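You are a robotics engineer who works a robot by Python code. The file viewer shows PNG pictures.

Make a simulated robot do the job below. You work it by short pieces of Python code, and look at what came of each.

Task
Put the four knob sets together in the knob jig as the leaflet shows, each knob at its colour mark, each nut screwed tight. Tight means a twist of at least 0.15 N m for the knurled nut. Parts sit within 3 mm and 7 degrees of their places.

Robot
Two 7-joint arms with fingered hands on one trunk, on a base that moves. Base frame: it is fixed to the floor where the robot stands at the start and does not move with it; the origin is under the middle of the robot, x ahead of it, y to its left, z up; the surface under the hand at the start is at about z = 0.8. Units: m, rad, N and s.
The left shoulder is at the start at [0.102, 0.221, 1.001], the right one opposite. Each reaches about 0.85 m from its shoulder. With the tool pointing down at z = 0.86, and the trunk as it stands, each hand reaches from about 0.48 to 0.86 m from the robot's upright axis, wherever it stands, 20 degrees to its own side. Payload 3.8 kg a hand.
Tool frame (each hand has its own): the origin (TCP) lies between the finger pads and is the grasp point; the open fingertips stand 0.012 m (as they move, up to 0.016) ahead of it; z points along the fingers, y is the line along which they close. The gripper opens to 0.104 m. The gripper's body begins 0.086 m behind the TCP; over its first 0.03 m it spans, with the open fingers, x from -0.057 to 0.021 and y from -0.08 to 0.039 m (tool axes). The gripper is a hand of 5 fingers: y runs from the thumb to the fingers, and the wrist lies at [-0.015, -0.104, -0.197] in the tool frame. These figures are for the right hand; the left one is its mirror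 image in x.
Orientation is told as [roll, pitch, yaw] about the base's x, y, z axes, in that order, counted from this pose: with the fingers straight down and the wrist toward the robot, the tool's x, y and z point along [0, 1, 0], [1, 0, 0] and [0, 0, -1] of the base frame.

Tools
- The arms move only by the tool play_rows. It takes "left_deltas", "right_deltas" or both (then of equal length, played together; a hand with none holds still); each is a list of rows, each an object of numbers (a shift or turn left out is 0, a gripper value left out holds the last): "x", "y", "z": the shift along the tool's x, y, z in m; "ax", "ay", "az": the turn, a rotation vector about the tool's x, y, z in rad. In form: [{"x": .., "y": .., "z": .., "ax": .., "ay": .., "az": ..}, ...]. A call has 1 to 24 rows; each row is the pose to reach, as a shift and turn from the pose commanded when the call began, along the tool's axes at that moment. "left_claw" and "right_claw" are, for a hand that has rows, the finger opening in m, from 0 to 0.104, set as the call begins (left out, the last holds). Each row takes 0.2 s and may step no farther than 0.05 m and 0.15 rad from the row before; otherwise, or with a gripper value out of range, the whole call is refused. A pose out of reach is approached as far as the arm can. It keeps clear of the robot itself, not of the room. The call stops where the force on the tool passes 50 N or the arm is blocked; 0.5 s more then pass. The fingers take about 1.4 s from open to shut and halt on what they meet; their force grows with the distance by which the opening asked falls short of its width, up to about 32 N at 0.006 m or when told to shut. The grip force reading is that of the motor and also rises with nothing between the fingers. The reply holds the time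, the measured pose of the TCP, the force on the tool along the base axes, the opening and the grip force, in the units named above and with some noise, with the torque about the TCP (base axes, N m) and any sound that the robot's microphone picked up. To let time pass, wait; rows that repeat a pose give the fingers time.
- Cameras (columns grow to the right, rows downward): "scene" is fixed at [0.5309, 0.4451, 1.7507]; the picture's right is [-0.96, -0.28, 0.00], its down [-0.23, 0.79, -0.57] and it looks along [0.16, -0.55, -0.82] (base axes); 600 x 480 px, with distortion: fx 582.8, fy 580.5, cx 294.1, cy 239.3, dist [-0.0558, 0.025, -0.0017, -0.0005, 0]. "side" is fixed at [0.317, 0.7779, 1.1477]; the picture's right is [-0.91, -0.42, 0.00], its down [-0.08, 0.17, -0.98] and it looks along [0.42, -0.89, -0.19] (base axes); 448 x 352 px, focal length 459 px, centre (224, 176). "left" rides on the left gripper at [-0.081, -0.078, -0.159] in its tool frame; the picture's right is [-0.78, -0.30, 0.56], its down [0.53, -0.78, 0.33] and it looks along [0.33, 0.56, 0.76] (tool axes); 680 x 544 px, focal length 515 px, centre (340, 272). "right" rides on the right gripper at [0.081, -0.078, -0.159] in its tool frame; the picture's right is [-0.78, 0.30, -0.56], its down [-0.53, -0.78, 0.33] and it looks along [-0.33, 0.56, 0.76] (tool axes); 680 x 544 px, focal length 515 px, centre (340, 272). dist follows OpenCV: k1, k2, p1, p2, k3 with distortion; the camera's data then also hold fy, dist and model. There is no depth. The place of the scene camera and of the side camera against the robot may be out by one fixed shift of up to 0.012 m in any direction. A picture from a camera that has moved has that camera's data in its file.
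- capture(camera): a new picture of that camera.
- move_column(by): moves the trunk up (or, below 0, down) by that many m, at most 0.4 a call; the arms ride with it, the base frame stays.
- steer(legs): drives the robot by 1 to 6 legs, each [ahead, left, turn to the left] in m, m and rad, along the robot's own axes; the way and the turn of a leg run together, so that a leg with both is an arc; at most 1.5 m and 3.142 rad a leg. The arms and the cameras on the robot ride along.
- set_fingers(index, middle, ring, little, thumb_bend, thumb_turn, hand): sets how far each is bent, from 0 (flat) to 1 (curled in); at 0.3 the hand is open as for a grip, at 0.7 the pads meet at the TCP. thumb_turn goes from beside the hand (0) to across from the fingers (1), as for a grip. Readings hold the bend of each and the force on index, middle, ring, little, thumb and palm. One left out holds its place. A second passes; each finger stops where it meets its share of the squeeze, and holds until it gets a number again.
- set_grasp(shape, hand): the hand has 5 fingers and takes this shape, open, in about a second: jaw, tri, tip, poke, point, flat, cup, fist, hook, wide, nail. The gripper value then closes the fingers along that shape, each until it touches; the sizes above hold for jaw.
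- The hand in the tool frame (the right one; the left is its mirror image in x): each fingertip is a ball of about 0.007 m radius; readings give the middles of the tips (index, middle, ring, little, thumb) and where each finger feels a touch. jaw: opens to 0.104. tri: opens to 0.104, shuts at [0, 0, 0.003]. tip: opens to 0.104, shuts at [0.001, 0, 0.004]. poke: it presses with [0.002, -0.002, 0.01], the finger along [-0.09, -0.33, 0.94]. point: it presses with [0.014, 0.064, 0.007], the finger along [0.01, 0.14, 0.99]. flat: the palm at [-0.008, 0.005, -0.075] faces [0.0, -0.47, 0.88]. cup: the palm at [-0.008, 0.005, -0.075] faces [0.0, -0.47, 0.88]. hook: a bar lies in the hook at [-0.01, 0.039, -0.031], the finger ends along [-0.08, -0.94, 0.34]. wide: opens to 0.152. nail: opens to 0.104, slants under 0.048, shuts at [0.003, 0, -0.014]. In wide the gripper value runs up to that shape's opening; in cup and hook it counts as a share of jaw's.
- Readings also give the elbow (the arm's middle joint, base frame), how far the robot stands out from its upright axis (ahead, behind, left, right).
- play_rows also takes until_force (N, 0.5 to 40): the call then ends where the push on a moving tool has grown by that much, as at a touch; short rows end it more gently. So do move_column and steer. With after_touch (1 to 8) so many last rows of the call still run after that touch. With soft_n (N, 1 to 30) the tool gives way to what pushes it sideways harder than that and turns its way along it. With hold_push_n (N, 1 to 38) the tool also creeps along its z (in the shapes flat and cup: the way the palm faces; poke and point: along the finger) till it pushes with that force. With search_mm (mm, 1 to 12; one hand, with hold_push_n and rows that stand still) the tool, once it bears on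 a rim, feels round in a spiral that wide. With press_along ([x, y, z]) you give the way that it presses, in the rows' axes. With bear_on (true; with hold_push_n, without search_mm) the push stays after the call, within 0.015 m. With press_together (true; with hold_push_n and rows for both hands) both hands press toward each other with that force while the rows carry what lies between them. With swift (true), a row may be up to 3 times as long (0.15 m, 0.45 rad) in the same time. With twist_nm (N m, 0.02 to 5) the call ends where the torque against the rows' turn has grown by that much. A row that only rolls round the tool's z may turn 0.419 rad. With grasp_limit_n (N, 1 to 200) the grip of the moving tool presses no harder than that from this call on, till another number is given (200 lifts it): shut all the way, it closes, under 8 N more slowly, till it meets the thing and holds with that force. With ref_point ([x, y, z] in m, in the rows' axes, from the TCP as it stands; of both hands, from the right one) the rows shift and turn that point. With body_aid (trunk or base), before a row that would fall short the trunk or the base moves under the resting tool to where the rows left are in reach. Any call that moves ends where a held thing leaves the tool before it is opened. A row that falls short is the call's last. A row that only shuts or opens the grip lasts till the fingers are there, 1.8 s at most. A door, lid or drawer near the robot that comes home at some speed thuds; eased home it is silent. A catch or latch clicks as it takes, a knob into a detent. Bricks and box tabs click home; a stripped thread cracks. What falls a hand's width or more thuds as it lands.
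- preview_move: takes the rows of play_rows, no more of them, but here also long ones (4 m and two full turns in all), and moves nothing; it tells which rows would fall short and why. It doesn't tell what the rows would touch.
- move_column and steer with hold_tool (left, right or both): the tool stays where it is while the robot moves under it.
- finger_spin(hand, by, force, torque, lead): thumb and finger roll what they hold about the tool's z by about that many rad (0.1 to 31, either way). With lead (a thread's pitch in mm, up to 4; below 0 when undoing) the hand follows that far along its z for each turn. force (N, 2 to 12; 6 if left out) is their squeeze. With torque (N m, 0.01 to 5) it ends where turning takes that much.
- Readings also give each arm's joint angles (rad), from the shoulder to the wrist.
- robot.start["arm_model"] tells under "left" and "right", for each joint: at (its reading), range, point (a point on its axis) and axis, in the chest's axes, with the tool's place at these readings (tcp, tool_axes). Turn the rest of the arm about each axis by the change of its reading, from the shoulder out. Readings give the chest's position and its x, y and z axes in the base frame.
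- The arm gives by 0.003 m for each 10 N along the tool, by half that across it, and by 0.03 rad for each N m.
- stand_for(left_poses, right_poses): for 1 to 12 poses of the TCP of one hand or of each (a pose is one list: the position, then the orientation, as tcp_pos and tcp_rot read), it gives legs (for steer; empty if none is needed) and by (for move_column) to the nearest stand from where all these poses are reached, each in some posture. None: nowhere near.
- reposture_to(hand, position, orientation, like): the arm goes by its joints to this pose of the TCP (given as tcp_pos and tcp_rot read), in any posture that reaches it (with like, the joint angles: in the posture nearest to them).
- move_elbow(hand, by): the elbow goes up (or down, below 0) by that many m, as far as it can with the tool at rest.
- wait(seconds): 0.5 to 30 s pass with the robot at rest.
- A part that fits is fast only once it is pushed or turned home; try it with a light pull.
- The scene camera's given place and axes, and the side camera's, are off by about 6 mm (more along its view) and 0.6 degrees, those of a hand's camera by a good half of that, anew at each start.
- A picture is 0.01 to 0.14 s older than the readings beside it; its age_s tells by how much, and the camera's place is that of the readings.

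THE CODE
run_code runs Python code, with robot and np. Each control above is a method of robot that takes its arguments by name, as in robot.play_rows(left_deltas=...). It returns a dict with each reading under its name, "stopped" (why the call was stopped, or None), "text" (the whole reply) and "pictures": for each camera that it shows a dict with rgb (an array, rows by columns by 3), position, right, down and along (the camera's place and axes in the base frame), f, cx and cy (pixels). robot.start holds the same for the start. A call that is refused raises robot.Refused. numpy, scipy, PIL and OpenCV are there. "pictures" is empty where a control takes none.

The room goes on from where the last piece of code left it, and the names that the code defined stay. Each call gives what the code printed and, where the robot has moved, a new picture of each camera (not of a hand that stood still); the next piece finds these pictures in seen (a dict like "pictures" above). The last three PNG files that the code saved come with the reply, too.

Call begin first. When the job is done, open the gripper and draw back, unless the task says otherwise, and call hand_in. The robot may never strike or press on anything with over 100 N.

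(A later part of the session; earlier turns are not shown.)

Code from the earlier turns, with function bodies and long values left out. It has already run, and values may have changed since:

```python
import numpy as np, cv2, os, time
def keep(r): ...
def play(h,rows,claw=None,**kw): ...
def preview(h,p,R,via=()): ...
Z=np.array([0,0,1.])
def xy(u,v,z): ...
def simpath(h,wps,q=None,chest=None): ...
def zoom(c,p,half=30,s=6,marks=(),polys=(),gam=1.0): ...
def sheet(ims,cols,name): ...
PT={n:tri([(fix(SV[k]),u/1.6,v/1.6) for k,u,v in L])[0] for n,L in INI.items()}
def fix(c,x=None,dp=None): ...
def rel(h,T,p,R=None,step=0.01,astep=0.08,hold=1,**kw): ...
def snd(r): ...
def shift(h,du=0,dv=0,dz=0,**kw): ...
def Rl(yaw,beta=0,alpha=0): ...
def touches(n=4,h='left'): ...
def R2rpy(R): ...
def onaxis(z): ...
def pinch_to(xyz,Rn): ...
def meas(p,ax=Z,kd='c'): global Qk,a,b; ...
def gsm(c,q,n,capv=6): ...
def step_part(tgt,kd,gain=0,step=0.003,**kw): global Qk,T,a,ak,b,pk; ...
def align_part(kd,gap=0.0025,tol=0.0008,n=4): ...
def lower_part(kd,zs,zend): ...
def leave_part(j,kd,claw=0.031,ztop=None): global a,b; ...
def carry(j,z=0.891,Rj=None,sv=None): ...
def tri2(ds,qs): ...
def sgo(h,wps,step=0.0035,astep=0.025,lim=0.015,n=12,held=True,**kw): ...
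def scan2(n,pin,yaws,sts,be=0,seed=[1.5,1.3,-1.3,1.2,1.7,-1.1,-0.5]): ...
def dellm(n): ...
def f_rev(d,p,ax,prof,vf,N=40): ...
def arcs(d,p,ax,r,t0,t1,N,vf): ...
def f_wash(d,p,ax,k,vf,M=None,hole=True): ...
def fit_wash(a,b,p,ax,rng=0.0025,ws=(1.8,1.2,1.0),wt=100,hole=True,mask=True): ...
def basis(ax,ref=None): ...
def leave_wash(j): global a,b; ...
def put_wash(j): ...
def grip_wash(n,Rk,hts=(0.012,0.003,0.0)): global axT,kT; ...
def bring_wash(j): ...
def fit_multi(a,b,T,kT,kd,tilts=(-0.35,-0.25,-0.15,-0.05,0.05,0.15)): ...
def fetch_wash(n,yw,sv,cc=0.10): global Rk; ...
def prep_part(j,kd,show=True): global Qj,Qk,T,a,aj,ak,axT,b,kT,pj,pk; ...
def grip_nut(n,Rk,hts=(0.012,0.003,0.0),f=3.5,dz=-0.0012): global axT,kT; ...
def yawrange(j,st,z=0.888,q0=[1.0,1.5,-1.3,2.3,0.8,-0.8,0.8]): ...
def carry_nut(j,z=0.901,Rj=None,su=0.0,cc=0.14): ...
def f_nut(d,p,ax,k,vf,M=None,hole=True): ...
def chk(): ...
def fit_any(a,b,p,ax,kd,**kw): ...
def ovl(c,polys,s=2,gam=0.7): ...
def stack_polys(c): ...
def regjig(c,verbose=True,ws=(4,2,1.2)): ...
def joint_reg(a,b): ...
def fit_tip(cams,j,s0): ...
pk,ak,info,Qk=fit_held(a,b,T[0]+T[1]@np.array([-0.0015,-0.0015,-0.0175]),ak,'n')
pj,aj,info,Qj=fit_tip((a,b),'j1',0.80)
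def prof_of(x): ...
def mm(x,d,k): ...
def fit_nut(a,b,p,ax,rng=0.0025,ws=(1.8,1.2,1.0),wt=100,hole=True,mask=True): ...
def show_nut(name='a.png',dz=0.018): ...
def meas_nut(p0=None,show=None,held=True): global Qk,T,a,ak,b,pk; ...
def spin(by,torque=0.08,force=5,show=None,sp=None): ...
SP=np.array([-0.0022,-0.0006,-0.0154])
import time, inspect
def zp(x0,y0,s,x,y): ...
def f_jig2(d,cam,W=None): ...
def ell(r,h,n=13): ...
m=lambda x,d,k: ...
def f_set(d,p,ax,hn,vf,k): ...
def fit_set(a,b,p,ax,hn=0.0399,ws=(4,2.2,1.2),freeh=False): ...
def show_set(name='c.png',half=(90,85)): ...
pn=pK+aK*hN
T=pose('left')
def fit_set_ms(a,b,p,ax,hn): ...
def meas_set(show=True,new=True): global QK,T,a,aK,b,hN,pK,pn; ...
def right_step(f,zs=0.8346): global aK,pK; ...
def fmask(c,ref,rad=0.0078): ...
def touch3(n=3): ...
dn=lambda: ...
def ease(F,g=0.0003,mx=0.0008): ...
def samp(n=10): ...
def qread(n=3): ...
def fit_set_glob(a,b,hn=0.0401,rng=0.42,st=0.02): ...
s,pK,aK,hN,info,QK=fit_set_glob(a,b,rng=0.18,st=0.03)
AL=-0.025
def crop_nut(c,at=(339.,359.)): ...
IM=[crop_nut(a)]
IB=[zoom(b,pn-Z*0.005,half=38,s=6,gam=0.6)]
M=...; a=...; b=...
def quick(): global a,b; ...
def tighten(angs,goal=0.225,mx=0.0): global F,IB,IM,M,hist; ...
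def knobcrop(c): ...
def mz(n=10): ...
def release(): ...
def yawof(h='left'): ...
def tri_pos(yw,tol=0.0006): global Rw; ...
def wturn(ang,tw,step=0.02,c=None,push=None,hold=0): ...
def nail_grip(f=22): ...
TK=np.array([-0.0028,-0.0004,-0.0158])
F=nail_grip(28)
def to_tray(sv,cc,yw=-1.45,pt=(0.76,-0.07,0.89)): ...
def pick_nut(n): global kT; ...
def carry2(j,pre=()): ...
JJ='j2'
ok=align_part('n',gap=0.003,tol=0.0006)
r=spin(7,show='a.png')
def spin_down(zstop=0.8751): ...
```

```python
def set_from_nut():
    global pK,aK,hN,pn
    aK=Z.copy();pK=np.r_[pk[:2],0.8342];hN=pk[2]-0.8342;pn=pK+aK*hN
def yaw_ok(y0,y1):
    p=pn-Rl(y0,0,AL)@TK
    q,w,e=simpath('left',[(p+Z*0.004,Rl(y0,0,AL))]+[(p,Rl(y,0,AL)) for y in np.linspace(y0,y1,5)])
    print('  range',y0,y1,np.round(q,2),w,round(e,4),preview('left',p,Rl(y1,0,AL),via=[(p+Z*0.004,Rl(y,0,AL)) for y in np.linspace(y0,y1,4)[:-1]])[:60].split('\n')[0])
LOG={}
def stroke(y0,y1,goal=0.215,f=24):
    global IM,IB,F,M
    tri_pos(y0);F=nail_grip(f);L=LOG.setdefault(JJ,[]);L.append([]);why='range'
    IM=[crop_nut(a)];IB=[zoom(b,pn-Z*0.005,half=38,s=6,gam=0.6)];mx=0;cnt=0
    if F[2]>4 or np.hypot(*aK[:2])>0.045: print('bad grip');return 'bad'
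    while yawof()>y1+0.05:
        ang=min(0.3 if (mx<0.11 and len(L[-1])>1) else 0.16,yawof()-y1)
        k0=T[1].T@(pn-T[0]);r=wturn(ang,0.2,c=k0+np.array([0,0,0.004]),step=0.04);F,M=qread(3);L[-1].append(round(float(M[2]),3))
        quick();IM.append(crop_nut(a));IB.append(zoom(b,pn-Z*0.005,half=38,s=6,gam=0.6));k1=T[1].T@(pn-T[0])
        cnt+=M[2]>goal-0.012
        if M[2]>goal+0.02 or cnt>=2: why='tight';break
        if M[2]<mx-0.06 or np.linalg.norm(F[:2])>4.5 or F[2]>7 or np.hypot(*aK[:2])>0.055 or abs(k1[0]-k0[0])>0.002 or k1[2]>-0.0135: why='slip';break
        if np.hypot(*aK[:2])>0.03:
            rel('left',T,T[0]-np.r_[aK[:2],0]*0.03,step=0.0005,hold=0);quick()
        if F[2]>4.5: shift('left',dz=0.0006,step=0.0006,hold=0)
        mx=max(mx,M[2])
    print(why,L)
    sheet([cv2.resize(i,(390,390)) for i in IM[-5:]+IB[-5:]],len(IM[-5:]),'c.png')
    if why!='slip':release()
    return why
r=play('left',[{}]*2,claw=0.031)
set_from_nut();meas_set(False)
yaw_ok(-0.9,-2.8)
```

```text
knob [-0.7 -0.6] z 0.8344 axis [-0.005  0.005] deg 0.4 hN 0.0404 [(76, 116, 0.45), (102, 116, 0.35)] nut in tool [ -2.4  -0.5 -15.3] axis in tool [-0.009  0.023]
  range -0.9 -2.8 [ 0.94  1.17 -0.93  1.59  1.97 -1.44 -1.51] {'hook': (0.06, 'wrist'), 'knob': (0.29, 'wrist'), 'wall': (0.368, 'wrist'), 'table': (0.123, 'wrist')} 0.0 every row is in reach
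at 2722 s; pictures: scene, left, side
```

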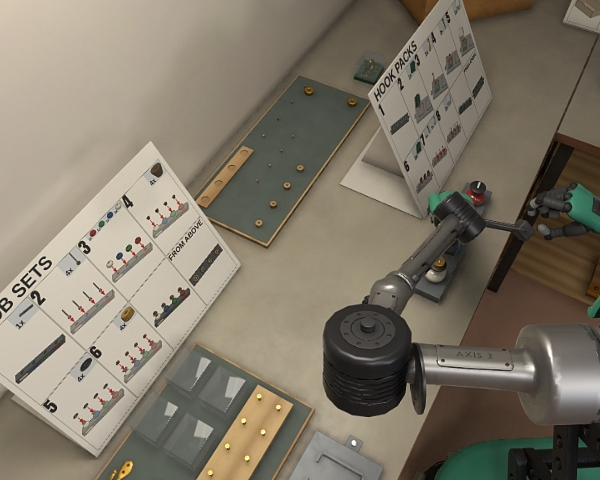

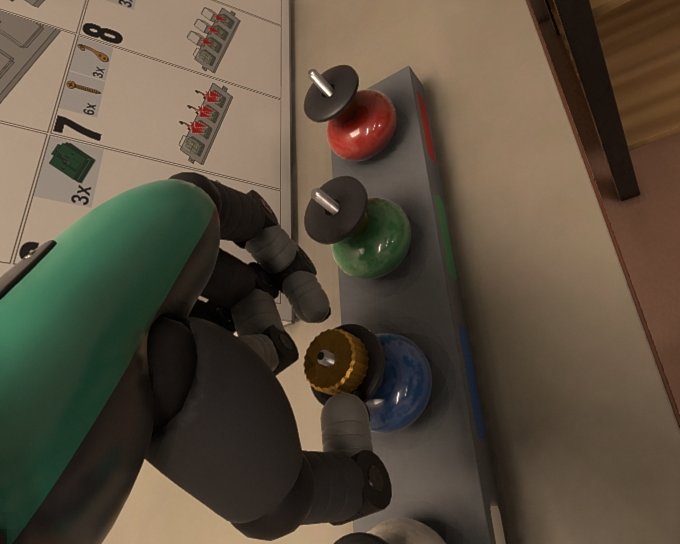

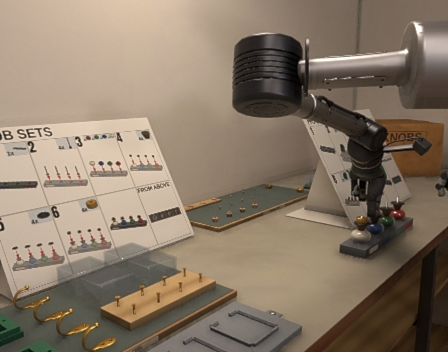

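```python
t0=time.time();why=stroke(-1.0,-2.8,f=20);print(time.time()-t0)
```

```text
knob [-0.7 -0.8] z 0.8344 axis [-0.001  0.021] deg 1.2 hN 0.0404 [(85, 116, 0.41), (103, 116, 0.38)] nut in tool [ -3.    1.1 -12.8] axis in tool [0.016 0.011]
  knob [-0.8 -0.8] z 0.8344 axis [-0.     0.014] deg 0.8 hN 0.0403 [(86, 116, 0.47), (105, 116, 0.33)] nut in tool [ -2.2  -0.3 -15.2] axis in tool [0.004 0.008]
  knob [-0.8 -0.7] z 0.8343 axis [0.002 0.013] deg 0.8 hN 0.0404 [(77, 116, 0.4), (105, 116, 0.36)] nut in tool [ -2.9   0.3 -15.4] axis in tool [0.006 0.014]
  knob [-0.9 -0.6] z 0.8345 axis [0.002 0.005] deg 0.3 hN 0.0403 [(80, 116, 0.39), (104, 116, 0.35)] nut in tool [ -3.2  -0.8 -16.2] axis in tool [0.002 0.021]
  touch [[-6.4, 9.6, -10.1], [-6.4, -12.1, -9.4]] ff 19.3 20.3 w 0.0144 tips [[-9.3, 14.1, -13.2], [-3.1, -15.7, -14.7]] F [0.69 1.01 2.68] z 0.8584
  knob [-1.5 -1.2] z 0.8341 axis [-0.008 -0.02 ] deg 1.2 hN 0.0406 [(42, 116, 0.27), (71, 116, 0.42)] nut in tool [ -4.8   0.3 -15.2] axis in tool [-0.02   0.037]
  turned 0.158 yaw -1.157 F [-0.5, 0.7, 1.6] M [0.03, 0.04, 0.03] w 0.0143 None
    Mz [ 0.03 -0.02  0.   -0.04] F [-0.4  0.9  1.5] ff [19.3, 0.0, 20.1] touch z [-9.8, None, -9.6] thumb [ -5.1 -15.9 -15.6] w 0.0143
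  knob [-1.2 -1.3] z 0.8346 axis [-0.014 -0.031] deg 1.9 hN 0.0403 [(59, 116, 0.46), (84, 116, 0.28)] nut in tool [ -5.6   0.4 -15.5] axis in tool [-0.022  0.045]
  knob [-1.5 -1. ] z 0.8345 axis [-0.015 -0.018] deg 1.4 hN 0.0402 [(56, 116, 0.25), (86, 116, 0.37)] nut in tool [ -5.7   0.1 -15.2] axis in tool [-0.018  0.033]
  turned 0.163 yaw -1.32 F [0.0, 0.7, 2.5] M [0.01, 0.02, 0.01] w 0.0141 None
    Mz [ 0.01 -0.02  0.02 -0.02] F [0.6 0.3 2.9] ff [20.4, 0.1, 21.2] touch z [-8.9, None, -8.7] thumb [ -6.2 -16.7 -15.2] w 0.0141
  knob [-1.4 -1. ] z 0.8346 axis [-0.047 -0.015] deg 2.9 hN 0.0405 [(60, 116, 0.37), (84, 116, 0.37)] nut in tool [ -7.1   0.  -15.6] axis in tool [-0.046  0.028]
  knob [-1.1 -0.7] z 0.8346 axis [-0.017 -0.01 ] deg 1.1 hN 0.0404 [(54, 116, 0.31), (83, 116, 0.25)] nut in tool [ -6.9  -0.2 -15.9] axis in tool [-0.017  0.032]
  turned 0.296 yaw -1.616 F [0.1, -0.3, 2.6] M [0.02, 0.05, 0.07] w 0.014 None
    Mz [0.07 0.   0.03 0.04] F [ 0.  -0.2  2.9] ff [20.4, 0.0, 20.8] touch z [-8.8, None, -8.9] thumb [ -6.7 -17.  -15.1] w 0.014
  knob [-1.  -0.6] z 0.8345 axis [-0.017 -0.002] deg 1.0 hN 0.0403 [(60, 116, 0.39), (78, 116, 0.31)] nut in tool [ -6.8   0.  -15.6] axis in tool [-0.017  0.029]
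  turned 0.305 yaw -1.921 F [-1.4, -0.9, 0.8] M [0.0, 0.02, 0.05] w 0.014 None
    Mz [ 0.05  0.03 -0.01  0.03] F [-1.  -0.8  1. ] ff [20.2, 0.0, 19.5] touch z [-9.0, None, -9.7] thumb [ -6.7 -17.  -15.1] w 0.014
  knob [ 0.2 -0.7] z 0.8342 axis [-0.012  0.009] deg 0.8 hN 0.0404 [(57, 116, 0.32), (77, 116, 0.29)] nut in tool [ -7.   -0.2 -15.6] axis in tool [-0.014  0.027]
  turned 0.299 yaw -2.218 F [0.7, 1.0, 3.2] M [0.04, -0.01, -0.04] w 0.0143 None
    Mz [-0.04  0.01 -0.02  0.  ] F [0.8 1.1 2.9] ff [20.1, 0.0, 21.3] touch z [-9.1, None, -8.4] thumb [ -6.7 -17.  -15.1] w 0.0143
  knob [-0.4 -0.5] z 0.8342 axis [ 0.003 -0.008] deg 0.5 hN 0.0403 [(64, 116, 0.26), (73, 116, 0.36)] nut in tool [ -6.2  -0.8 -15.8] axis in tool [0.007 0.033]
  turned 0.3 yaw -2.518 F [-0.8, 1.1, 1.2] M [0.02, 0.03, 0.01] w 0.0143 None
    Mz [0.01 0.03 0.02 0.02] F [-0.4  0.5  0.9] ff [19.9, 0.0, 19.6] touch z [-9.8, None, -8.9] thumb [ -6.7 -17.  -15.1] w 0.0143
  knob [-0.3 -0.3] z 0.8342 axis [ 0.007 -0.005] deg 0.5 hN 0.0403 [(62, 116, 0.29), (66, 116, 0.3)] nut in tool [ -6.4  -1.1 -16.1] axis in tool [0.008 0.027]
  turned 0.285 yaw -2.801 F [0.1, 0.2, 3.2] M [0.03, 0.02, 0.03] w 0.0143 None
    Mz [ 0.03  0.01  0.03 -0.01] F [-0.2  0.6  3.2] ff [19.9, 0.1, 19.6] touch z [-9.1, None, -9.5] thumb [ -6.7 -17.  -15.1] w 0.0143
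  knob [ 0.  -0.3] z 0.8342 axis [-0.003 -0.008] deg 0.5 hN 0.04 [(69, 116, 0.24), (66, 116, 0.44)] nut in tool [ -6.7  -0.9 -15.6] axis in tool [0.004 0.029]
range [[-0.008, -0.003, 0.035, 0.025, -0.013, 0.02, 0.015]]
  turned -0.045 yaw -2.758 F [0.3, 0.2, 2.5] M [0.04, -0.01, 0.0] w 0.0143 None
  knob [-0.1 -0.5] z 0.8342 axis [-0.002  0.007] deg 0.4 hN 0.0406 [(87, 116, 0.36), (78, 116, 0.36)] nut in tool [ -7.3  -0.3 -16.7] axis in tool [-0.01   0.027]
383.04635214805603
at 2757 s; pictures: scene, left, side, c.png
```

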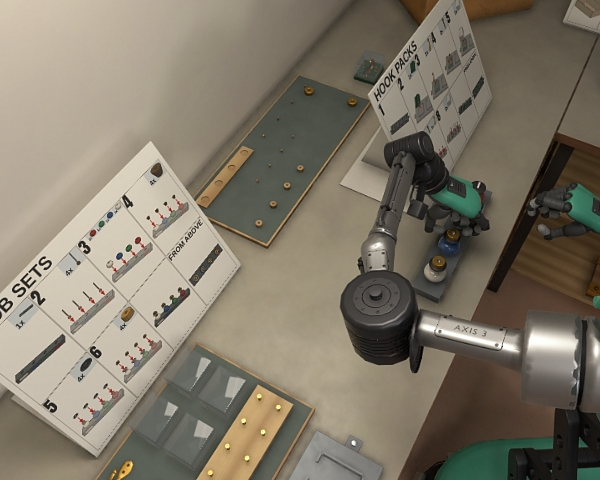

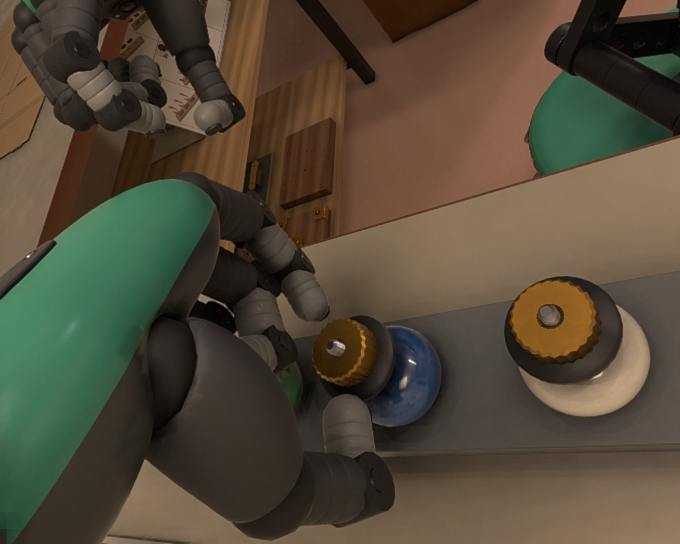

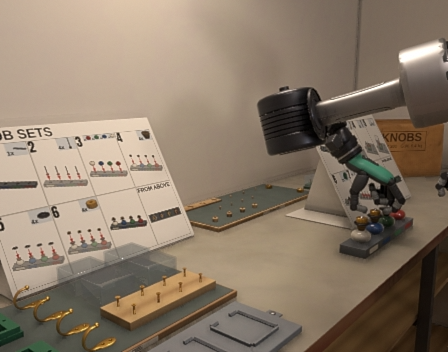

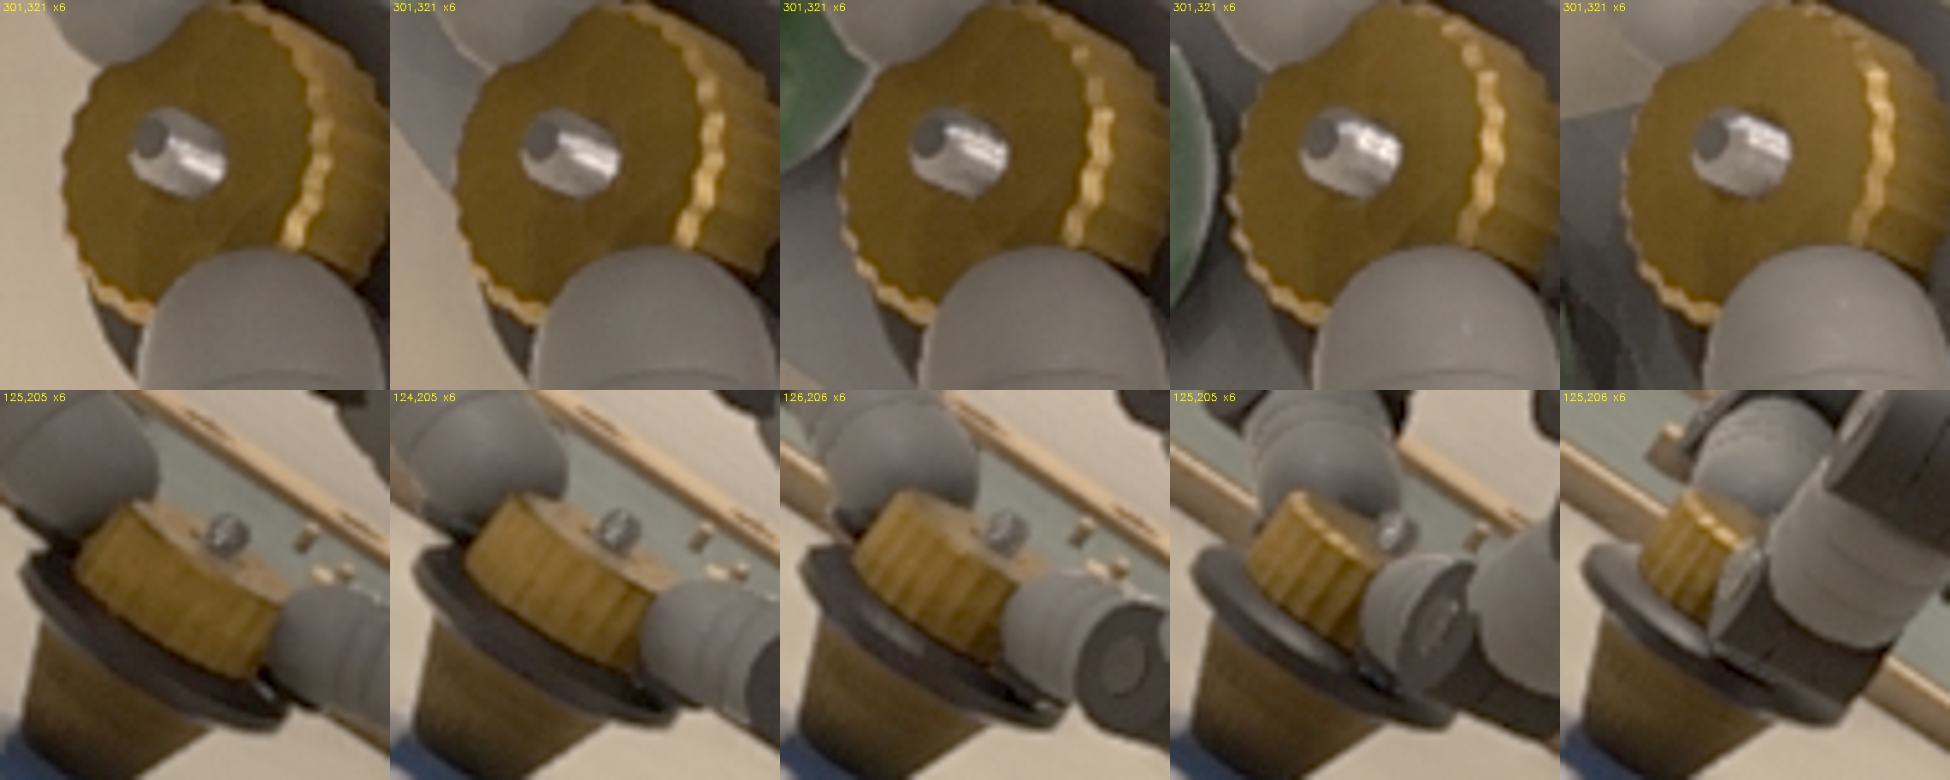

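```python
def fit_set_ms(a,b,p,ax,hn,full=False):
    cs=[fmask(a,a),fmask(b,a)];best=None
    for i,(da_,db_) in enumerate([(0,0),(0.02,0),(-0.02,0),(0,0.02),(0,-0.02)]):
        a0=ax+xy(da_,db_,0);a0/=np.linalg.norm(a0)
        p1,a1,h1,info,Q=fit_set(a,b,p,a0,hn,ws=(2.2,1.5,1.2),freeh=True)
        s=sum(gsm(c,*f_set(fix(c),p1,a1,h1,(p1,a1),k)) for k,c in enumerate(cs))
        if best is None or s>best[0]:best=(s,p1,a1,h1,info,Q)
        if i==0 and not full and info[0][0]>=55 and info[1][0]>=60 and max(info[0][2],info[1][2])<0.47 and np.linalg.norm(a1-ax)<0.02:break
    return best[1:]
def need(m): return 7 if m<0.035 else (13 if m<0.075 else (19 if m<0.13 else 25))
def stroke(y0,y1,goal=0.215,m0=0.0):
    global IM,IB,F,M
    tri_pos(y0);f=6;L=LOG.setdefault(JJ,[]);L.append([]);why='range'
    r=play('left',[{}]*3,claw=0,grasp_limit_n=f);snd(r)
    def squeeze(fn):
        nonlocal f
        while f<fn: f=min(fn,f+7);play('left',[{}]*2,claw=0,grasp_limit_n=f)
    squeeze(need(m0));m_,F=touches(1);meas_set(False)
    IM=[crop_nut(a)];IB=[zoom(b,pn-Z*0.005,half=38,s=6,gam=0.6)];mx=0;cnt=0
    if F[2]>4.5 or np.hypot(*aK[:2])>0.045: print('bad grip');return 'bad'
    while yawof()>y1+0.05:
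        ang=min(0.3 if (max(mx,m0)<0.11) else 0.16,yawof()-y1)
        k0=T[1].T@(pn-T[0]);r=wturn(ang,0.08 if f<10 else 0.2,c=k0+np.array([0,0,0.004]),step=0.04);F,M=qread(3);L[-1].append(round(float(M[2]),3))
        quick();IM.append(crop_nut(a));IB.append(zoom(b,pn-Z*0.005,half=38,s=6,gam=0.6));k1=T[1].T@(pn-T[0])
        cnt+=M[2]>goal-0.012
        if M[2]>goal+0.02 or cnt>=2: why='tight';break
        if M[2]<mx-0.06 or np.linalg.norm(F[:2])>4.5 or F[2]>7 or np.hypot(*aK[:2])>0.055 or abs(k1[0]-k0[0])>0.002 or k1[2]>-0.0135: why='slip';break
        if np.hypot(*aK[:2])>0.03:
            rel('left',T,T[0]-np.r_[aK[:2],0]*0.03,step=0.0005,hold=0);quick()
        if F[2]>4.5: shift('left',dz=0.0006,step=0.0006,hold=0)
        mx=max(mx,M[2]);squeeze(need(M[2]))
    print(why,L)
    sheet([cv2.resize(i,(390,390)) for i in IM[-5:]+IB[-5:]],len(IM[-5:]),'c.png')
    if why!='slip':release()
    return why
t0=time.time();why=stroke(-1.0,-2.8);print(time.time()-t0)
```

```text
knob [-1.  -0.8] z 0.8345 axis [0.008 0.017] deg 1.1 hN 0.0399 [(89, 116, 0.43), (110, 116, 0.34)] nut in tool [ -3.9   0.5 -11.1] axis in tool [0.017 0.015]
  knob [-1.  -0.9] z 0.8345 axis [0.002 0.012] deg 0.7 hN 0.04 [(83, 116, 0.36), (103, 116, 0.41)] nut in tool [ -2.8  -0.2 -16.1] axis in tool [0.01  0.016]
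  touch [[-4.1, 9.8, -13.9], [-2.0, -10.8, -12.6]] ff 7.4 8.0 w 0.0158 tips [[-2.7, 14.8, -12.9], [-3.1, -16.8, -15.0]] F [0.18 0.34 0.65] z 0.858
  knob [-1.1 -1.1] z 0.8345 axis [-0.005  0.002] deg 0.3 hN 0.0402 [(60, 116, 0.39), (77, 116, 0.26)] nut in tool [ -3.5   0.1 -16. ] axis in tool [-0.001  0.02 ]
  turned 0.301 yaw -1.298 F [1.3, 1.3, 0.6] M [-0.04, -0.03, 0.01] w 0.0157 None
    Mz [ 0.01  0.01  0.   -0.01] F [0.4 0.7 1. ] ff [8.3, 0.0, 8.6] touch z [-12.3, None, -12.9] thumb [ -3.1 -16.8 -15. ] w 0.0158
  knob [-1.1 -0.7] z 0.8346 axis [-0.017 -0.006] deg 1.0 hN 0.0401 [(64, 116, 0.42), (79, 116, 0.28)] nut in tool [ -4.1   0.5 -15.9] axis in tool [-0.013  0.022]
  turned 0.304 yaw -1.602 F [0.3, 0.4, 1.1] M [0.02, 0.02, 0.01] w 0.0157 None
    Mz [0.01 0.04 0.02 0.04] F [0.7 1.  0.7] ff [8.2, 0.0, 9.2] touch z [-13.1, None, -12.3] thumb [ -1.3 -16.9 -15.2] w 0.0157
  knob [-1.  -0.8] z 0.8345 axis [-0.014 -0.016] deg 1.2 hN 0.0402 [(63, 116, 0.33), (86, 116, 0.38)] nut in tool [ -3.7   0.9 -15.9] axis in tool [-0.008  0.038]
  turned 0.296 yaw -1.898 F [0.1, 0.3, 0.6] M [-0.02, 0.02, 0.03] w 0.0157 None
    Mz [0.03 0.04 0.07 0.02] F [0.2 1.  0.9] ff [8.1, 0.0, 9.2] touch z [-13.2, None, -12.3] thumb [ -2.9 -16.8 -15. ] w 0.0157
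  knob [-0.5 -0.8] z 0.8345 axis [-0.02  -0.008] deg 1.2 hN 0.0401 [(55, 116, 0.28), (76, 116, 0.39)] nut in tool [ -4.3   0.6 -16.3] axis in tool [-0.012  0.042]
  turned 0.305 yaw -2.202 F [0.3, 1.1, 0.7] M [0.07, -0.03, 0.03] w 0.0151 None
    Mz [0.03 0.02 0.02 0.07] F [0.4 1.  0.7] ff [11.8, 0.0, 12.3] touch z [-10.7, None, -11.4] thumb [ -2.9 -16.8 -15. ] w 0.0151
  knob [-0.3 -0.4] z 0.8344 axis [-0.026 -0.007] deg 1.5 hN 0.0402 [(56, 116, 0.33), (74, 116, 0.35)] nut in tool [ -4.6   0.3 -16.5] axis in tool [-0.013  0.047]
  turned 0.299 yaw -2.499 F [1.1, 0.8, 2.4] M [0.02, -0.03, 0.04] w 0.0151 None
    Mz [0.04 0.07 0.05 0.01] F [0.5 1.3 1.7] ff [13.5, 0.0, 14.1] touch z [-11.5, None, -11.1] thumb [ -2.9 -16.8 -15. ] w 0.0152
  knob [-0.3 -0.6] z 0.8344 axis [-0.009 -0.015] deg 1.0 hN 0.0404 [(59, 116, 0.34), (61, 116, 0.24)] nut in tool [ -4.3  -0.2 -17.1] axis in tool [0.012 0.042]
  turned 0.298 yaw -2.794 F [2.0, 2.3, 0.8] M [0.01, -0.05, 0.06] w 0.0152 None
    Mz [0.06 0.06 0.02 0.04] F [0.7 1.1 0.9] ff [13.9, 0.0, 14.2] touch z [-10.9, None, -10.9] thumb [ -2.4 -16.8 -14.4] w 0.015
  knob [-0.1 -0.6] z 0.8342 axis [-0.008 -0.015] deg 0.9 hN 0.0405 [(62, 116, 0.41), (63, 116, 0.34)] nut in tool [ -4.   -0.3 -16.9] axis in tool [0.015 0.039]
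range [[-0.008, -0.003, 0.035, 0.025, -0.013, 0.02, 0.015], [0.003, 0.028, 0.04, 0.035, 0.043, 0.045]]
  turned -0.045 yaw -2.758 F [1.3, 0.1, 0.6] M [0.0, -0.02, 0.04] w 0.015 None
  knob [ 0.  -0.3] z 0.8341 axis [-0.01  -0.031] deg 1.9 hN 0.0403 [(72, 116, 0.32), (68, 116, 0.41)] nut in tool [ -3.7   0.1 -16.4] axis in tool [0.028 0.048]
191.0118682384491
at 2790 s; pictures: scene, side, c.png
```

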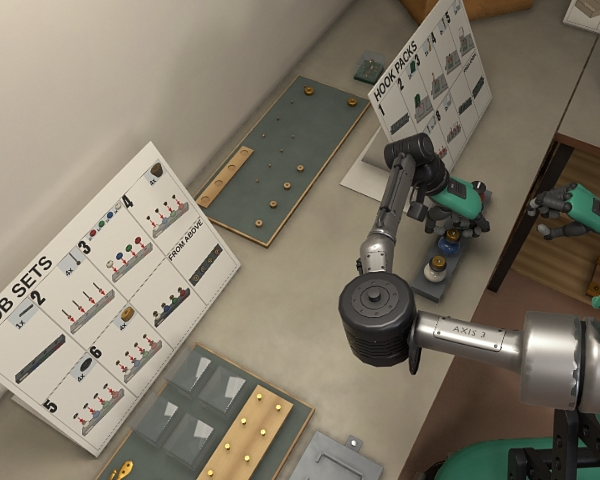

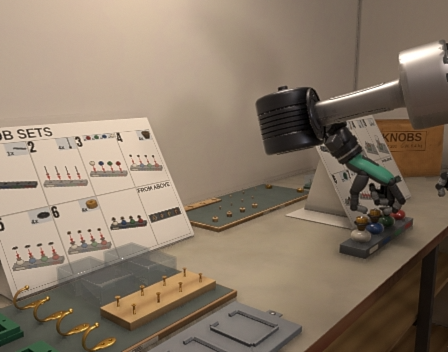

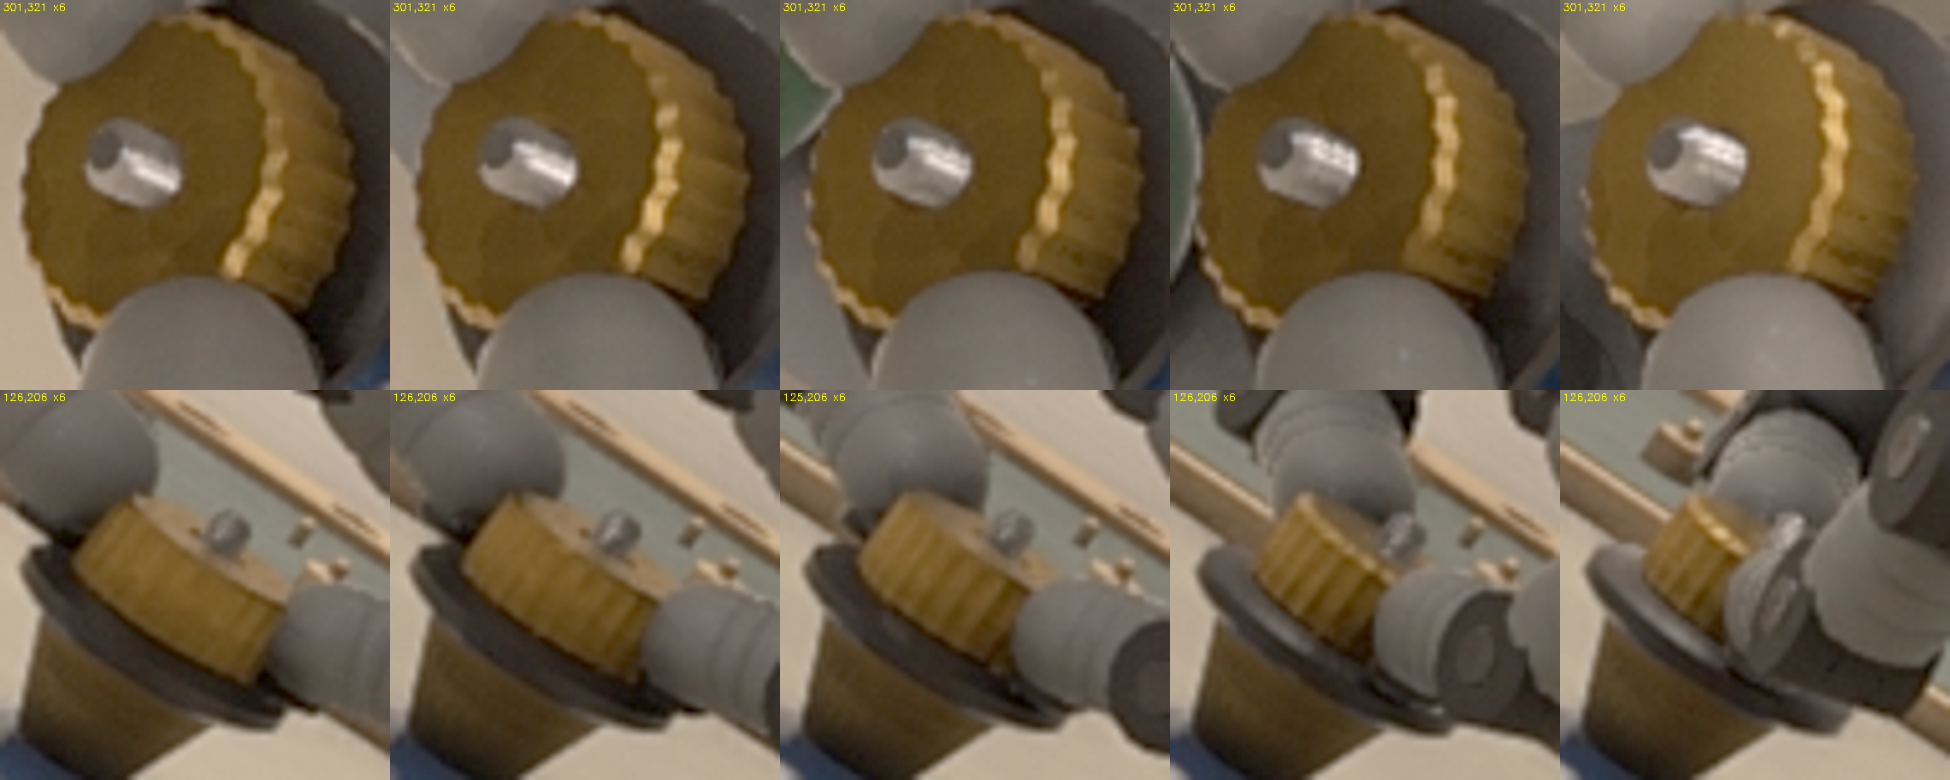

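```python
t0=time.time();why=stroke(-1.0,-2.8,m0=0.045);print(time.time()-t0)
```

```text
knob [-0.9 -0.8] z 0.8345 axis [-0.     0.008] deg 0.5 hN 0.04 [(79, 116, 0.41), (99, 116, 0.27)] nut in tool [ -2.2  -2.5 -12.5] axis in tool [0.006 0.019]
  knob [-0.8 -0.8] z 0.8345 axis [0.002 0.012] deg 0.7 hN 0.04 [(85, 116, 0.43), (105, 116, 0.36)] nut in tool [ -1.6   0.  -15.9] axis in tool [0.008 0.016]
  knob [-1.  -0.8] z 0.8346 axis [0.009 0.014] deg 1.0 hN 0.0397 [(85, 116, 0.39), (97, 116, 0.37)] nut in tool [ -3.   -0.6 -15.5] axis in tool [0.016 0.019]
  touch [[-2.0, 9.6, -9.1], [-4.3, -11.8, -11.5]] ff 13.6 13.3 w 0.0151 tips [[-3.0, 15.3, -13.4], [-3.5, -16.6, -15.3]] F [0.08 0.16 0.31] z 0.8583
  knob [-1.1 -0.8] z 0.8345 axis [-0.002 -0.002] deg 0.2 hN 0.04 [(64, 116, 0.29), (80, 116, 0.23)] nut in tool [ -3.8  -0.1 -15.4] axis in tool [-0.002  0.027]
  turned 0.294 yaw -1.296 F [1.1, 0.2, 0.1] M [-0.02, -0.01, 0.04] w 0.0147 None
    Mz [0.04 0.03 0.06 0.06] F [0.9 0.1 0.7] ff [13.0, 0.0, 12.7] touch z [-11.2, None, -11.7] thumb [ -4.4 -16.4 -15. ] w 0.0147
  knob [-1.  -0.8] z 0.8343 axis [-0.006 -0.012] deg 0.7 hN 0.0401 [(65, 116, 0.37), (85, 116, 0.32)] nut in tool [ -4.3   0.4 -15.3] axis in tool [-0.004  0.036]
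  turned 0.295 yaw -1.594 F [0.0, 0.3, 1.1] M [-0.01, -0.02, 0.11] w 0.0146 None
    Mz [0.11 0.07 0.08 0.08] F [0.7 0.3 1.3] ff [12.7, 0.0, 12.2] touch z [-10.2, None, -12.5] thumb [ -3.5 -17.1 -14.4] w 0.0146
  knob [-0.9 -0.6] z 0.8343 axis [-0.012  0.004] deg 0.7 hN 0.0402 [(61, 116, 0.34), (96, 116, 0.4)] nut in tool [ -4.3   0.1 -15.2] axis in tool [-0.014  0.021]
  turned 0.302 yaw -1.894 F [2.2, -1.6, 2.0] M [0.04, -0.01, 0.09] w 0.0133 None
    Mz [ 0.09  0.09 -0.04  0.  ] F [ 0.8 -0.3  1. ] ff [17.8, 0.0, 19.1] touch z [-9.6, None, -8.8] thumb [ -6.3 -17.  -13.4] w 0.013
  knob [ 0.  -0.5] z 0.8341 axis [-0.021  0.016] deg 1.5 hN 0.0401 [(54, 116, 0.39), (82, 116, 0.33)] nut in tool [ -5.2  -0.3 -14.8] axis in tool [-0.027  0.014]
  turned 0.295 yaw -2.19 F [0.7, 2.3, 1.5] M [0.08, -0.01, 0.1] w 0.0132 None
    Mz [0.1  0.07 0.07 0.06] F [1.3 1.6 1.4] ff [17.8, 0.0, 19.1] touch z [-10.0, None, -8.5] thumb [ -5.3 -17.  -13.9] w 0.0132
  knob [-0.6 -0.4] z 0.8343 axis [-0.022 -0.   ] deg 1.3 hN 0.0401 [(57, 116, 0.33), (70, 116, 0.36)] nut in tool [ -5.2  -0.1 -15.5] axis in tool [-0.016  0.034]
  turned 0.309 yaw -2.497 F [0.7, 0.7, 0.5] M [0.05, -0.02, 0.0] w 0.0129 None
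    Mz [ 0.   -0.03 -0.03  0.02] F [ 0.5  1.1 -0.2] ff [19.2, 0.0, 20.1] touch z [-9.7, None, -9.3] thumb [ -4.3 -16.8 -14.6] w 0.0129
  knob [-0.2 -0.9] z 0.8344 axis [-0.004 -0.014] deg 0.8 hN 0.0406 [(56, 116, 0.3), (65, 116, 0.31)] nut in tool [ -4.   -0.3 -16.1] axis in tool [0.012 0.03 ]
slip [[-0.008, -0.003, 0.035, 0.025, -0.013, 0.02, 0.015], [0.003, 0.028, 0.04, 0.035, 0.043, 0.045], [0.048, 0.085, 0.035, 0.075, -0.01]]
172.35195326805115
at 2818 s; pictures: scene, left, side, c.png
```

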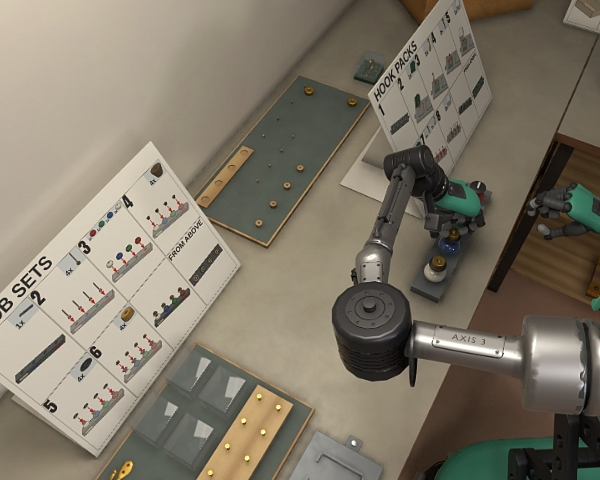

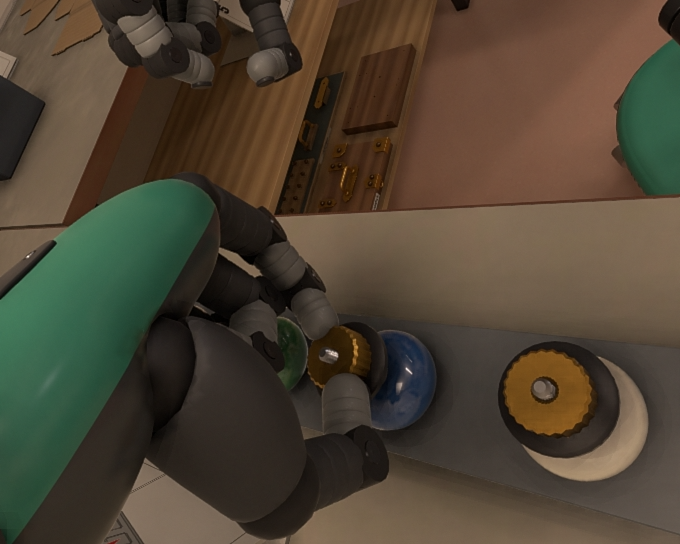

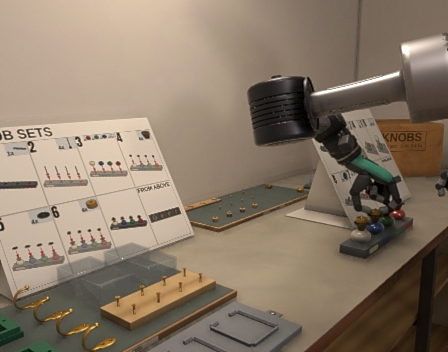

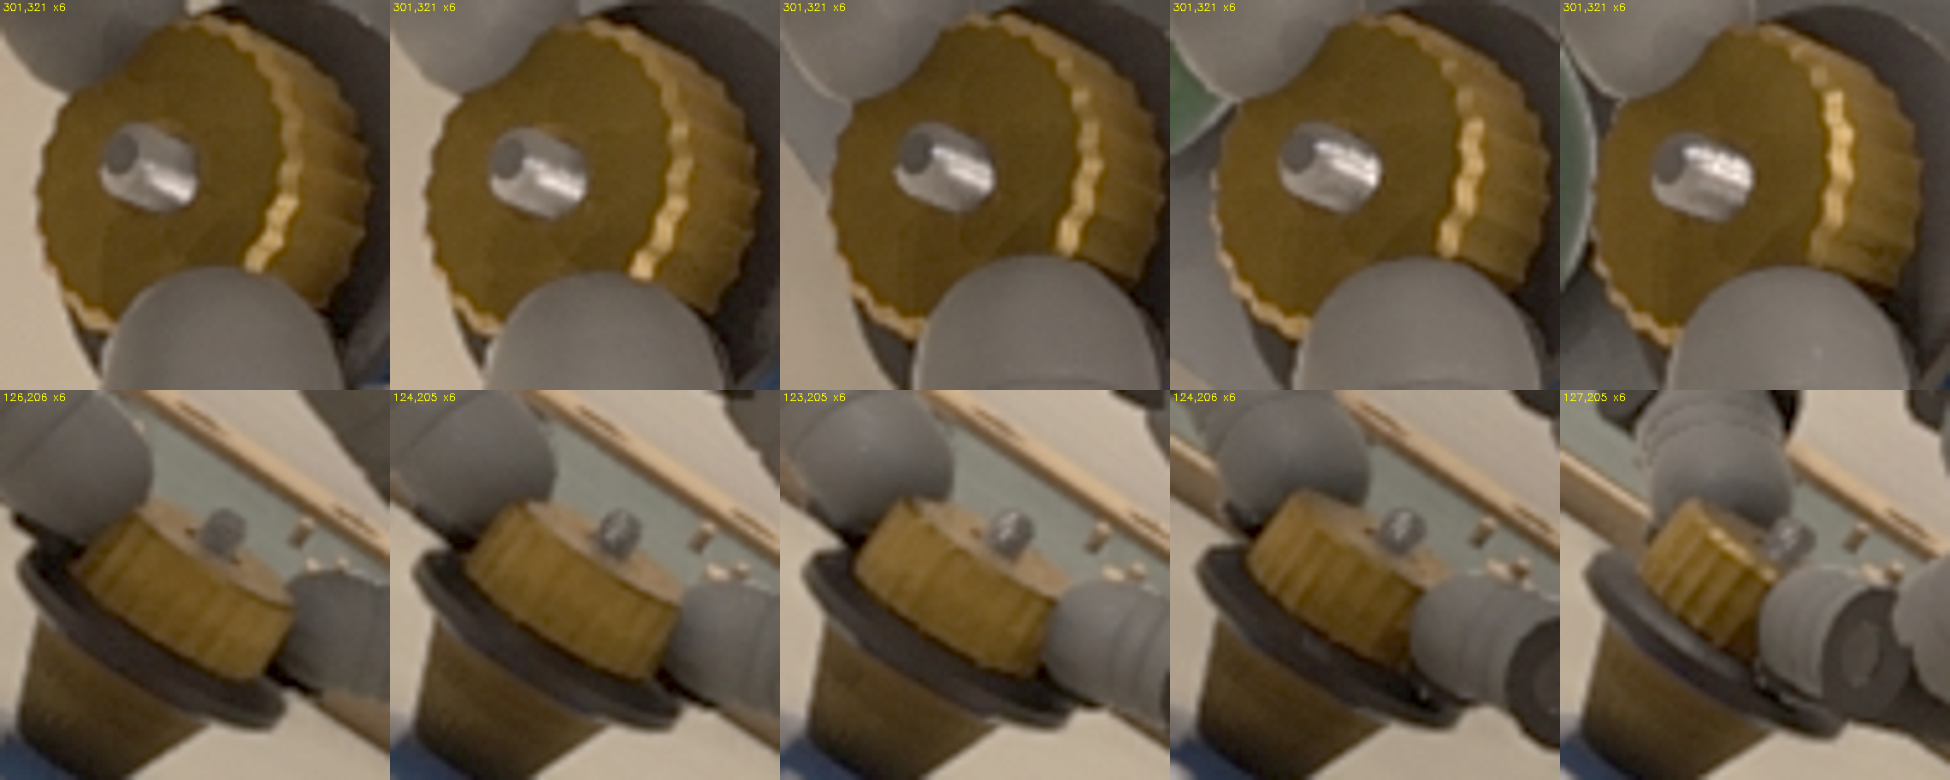

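```python
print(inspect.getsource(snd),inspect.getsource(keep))
_keep=keep
SOUNDS=[]
def keep(r):
    if isinstance(r,dict) and 'sound' in r.get('text',''):
        SOUNDS.append((r.get('time_s'),[l for l in r['text'].split('\n') if 'sound' in l]));print('SOUND',SOUNDS[-1])
    return _keep(r)
ph=np.r_[PT[JJ][:2],0.822]
HX=[zoom(b,ph,half=28,s=7,gam=0.5)]
for i in range(4):
    k0=T[1].T@(pn-T[0]);r=wturn(0.08,0.2,c=k0+np.array([0,0,0.004]),step=0.04);F,M=qread(4);quick();HX.append(zoom(b,ph,half=28,s=7,gam=0.5))
sheet(HX,5,'c.png')
```

```text
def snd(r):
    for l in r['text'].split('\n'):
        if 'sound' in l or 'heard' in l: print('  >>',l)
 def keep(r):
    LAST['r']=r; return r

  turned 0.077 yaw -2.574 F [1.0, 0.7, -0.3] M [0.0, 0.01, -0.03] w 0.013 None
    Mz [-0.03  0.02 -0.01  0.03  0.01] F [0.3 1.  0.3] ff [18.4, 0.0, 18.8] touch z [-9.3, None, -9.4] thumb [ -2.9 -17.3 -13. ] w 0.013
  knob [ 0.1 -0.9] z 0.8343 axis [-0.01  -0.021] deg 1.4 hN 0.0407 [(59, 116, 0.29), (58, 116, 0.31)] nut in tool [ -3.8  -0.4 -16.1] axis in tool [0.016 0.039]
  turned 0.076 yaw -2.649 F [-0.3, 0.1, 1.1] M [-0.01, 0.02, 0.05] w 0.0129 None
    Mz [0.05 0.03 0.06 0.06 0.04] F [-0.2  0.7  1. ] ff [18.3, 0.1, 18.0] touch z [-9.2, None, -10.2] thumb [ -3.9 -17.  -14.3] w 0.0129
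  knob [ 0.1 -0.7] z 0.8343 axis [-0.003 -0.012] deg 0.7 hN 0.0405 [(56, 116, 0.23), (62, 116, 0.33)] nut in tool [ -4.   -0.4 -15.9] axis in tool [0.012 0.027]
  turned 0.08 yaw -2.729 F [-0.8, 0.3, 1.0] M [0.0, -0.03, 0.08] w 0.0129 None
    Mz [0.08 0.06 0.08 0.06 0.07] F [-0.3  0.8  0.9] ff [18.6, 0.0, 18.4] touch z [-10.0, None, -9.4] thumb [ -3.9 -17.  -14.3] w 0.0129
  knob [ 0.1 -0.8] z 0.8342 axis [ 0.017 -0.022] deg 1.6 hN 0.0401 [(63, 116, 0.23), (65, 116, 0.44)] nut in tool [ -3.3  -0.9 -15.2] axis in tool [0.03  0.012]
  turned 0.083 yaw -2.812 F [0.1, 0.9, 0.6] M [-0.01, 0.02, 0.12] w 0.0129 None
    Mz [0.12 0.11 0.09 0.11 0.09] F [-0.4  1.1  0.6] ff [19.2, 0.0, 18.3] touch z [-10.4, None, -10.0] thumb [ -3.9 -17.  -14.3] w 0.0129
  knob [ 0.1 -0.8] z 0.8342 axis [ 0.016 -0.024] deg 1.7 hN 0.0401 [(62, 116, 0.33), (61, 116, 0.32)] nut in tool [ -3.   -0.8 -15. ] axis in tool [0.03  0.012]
at 2825 s; pictures: scene, left, side, c.png
```

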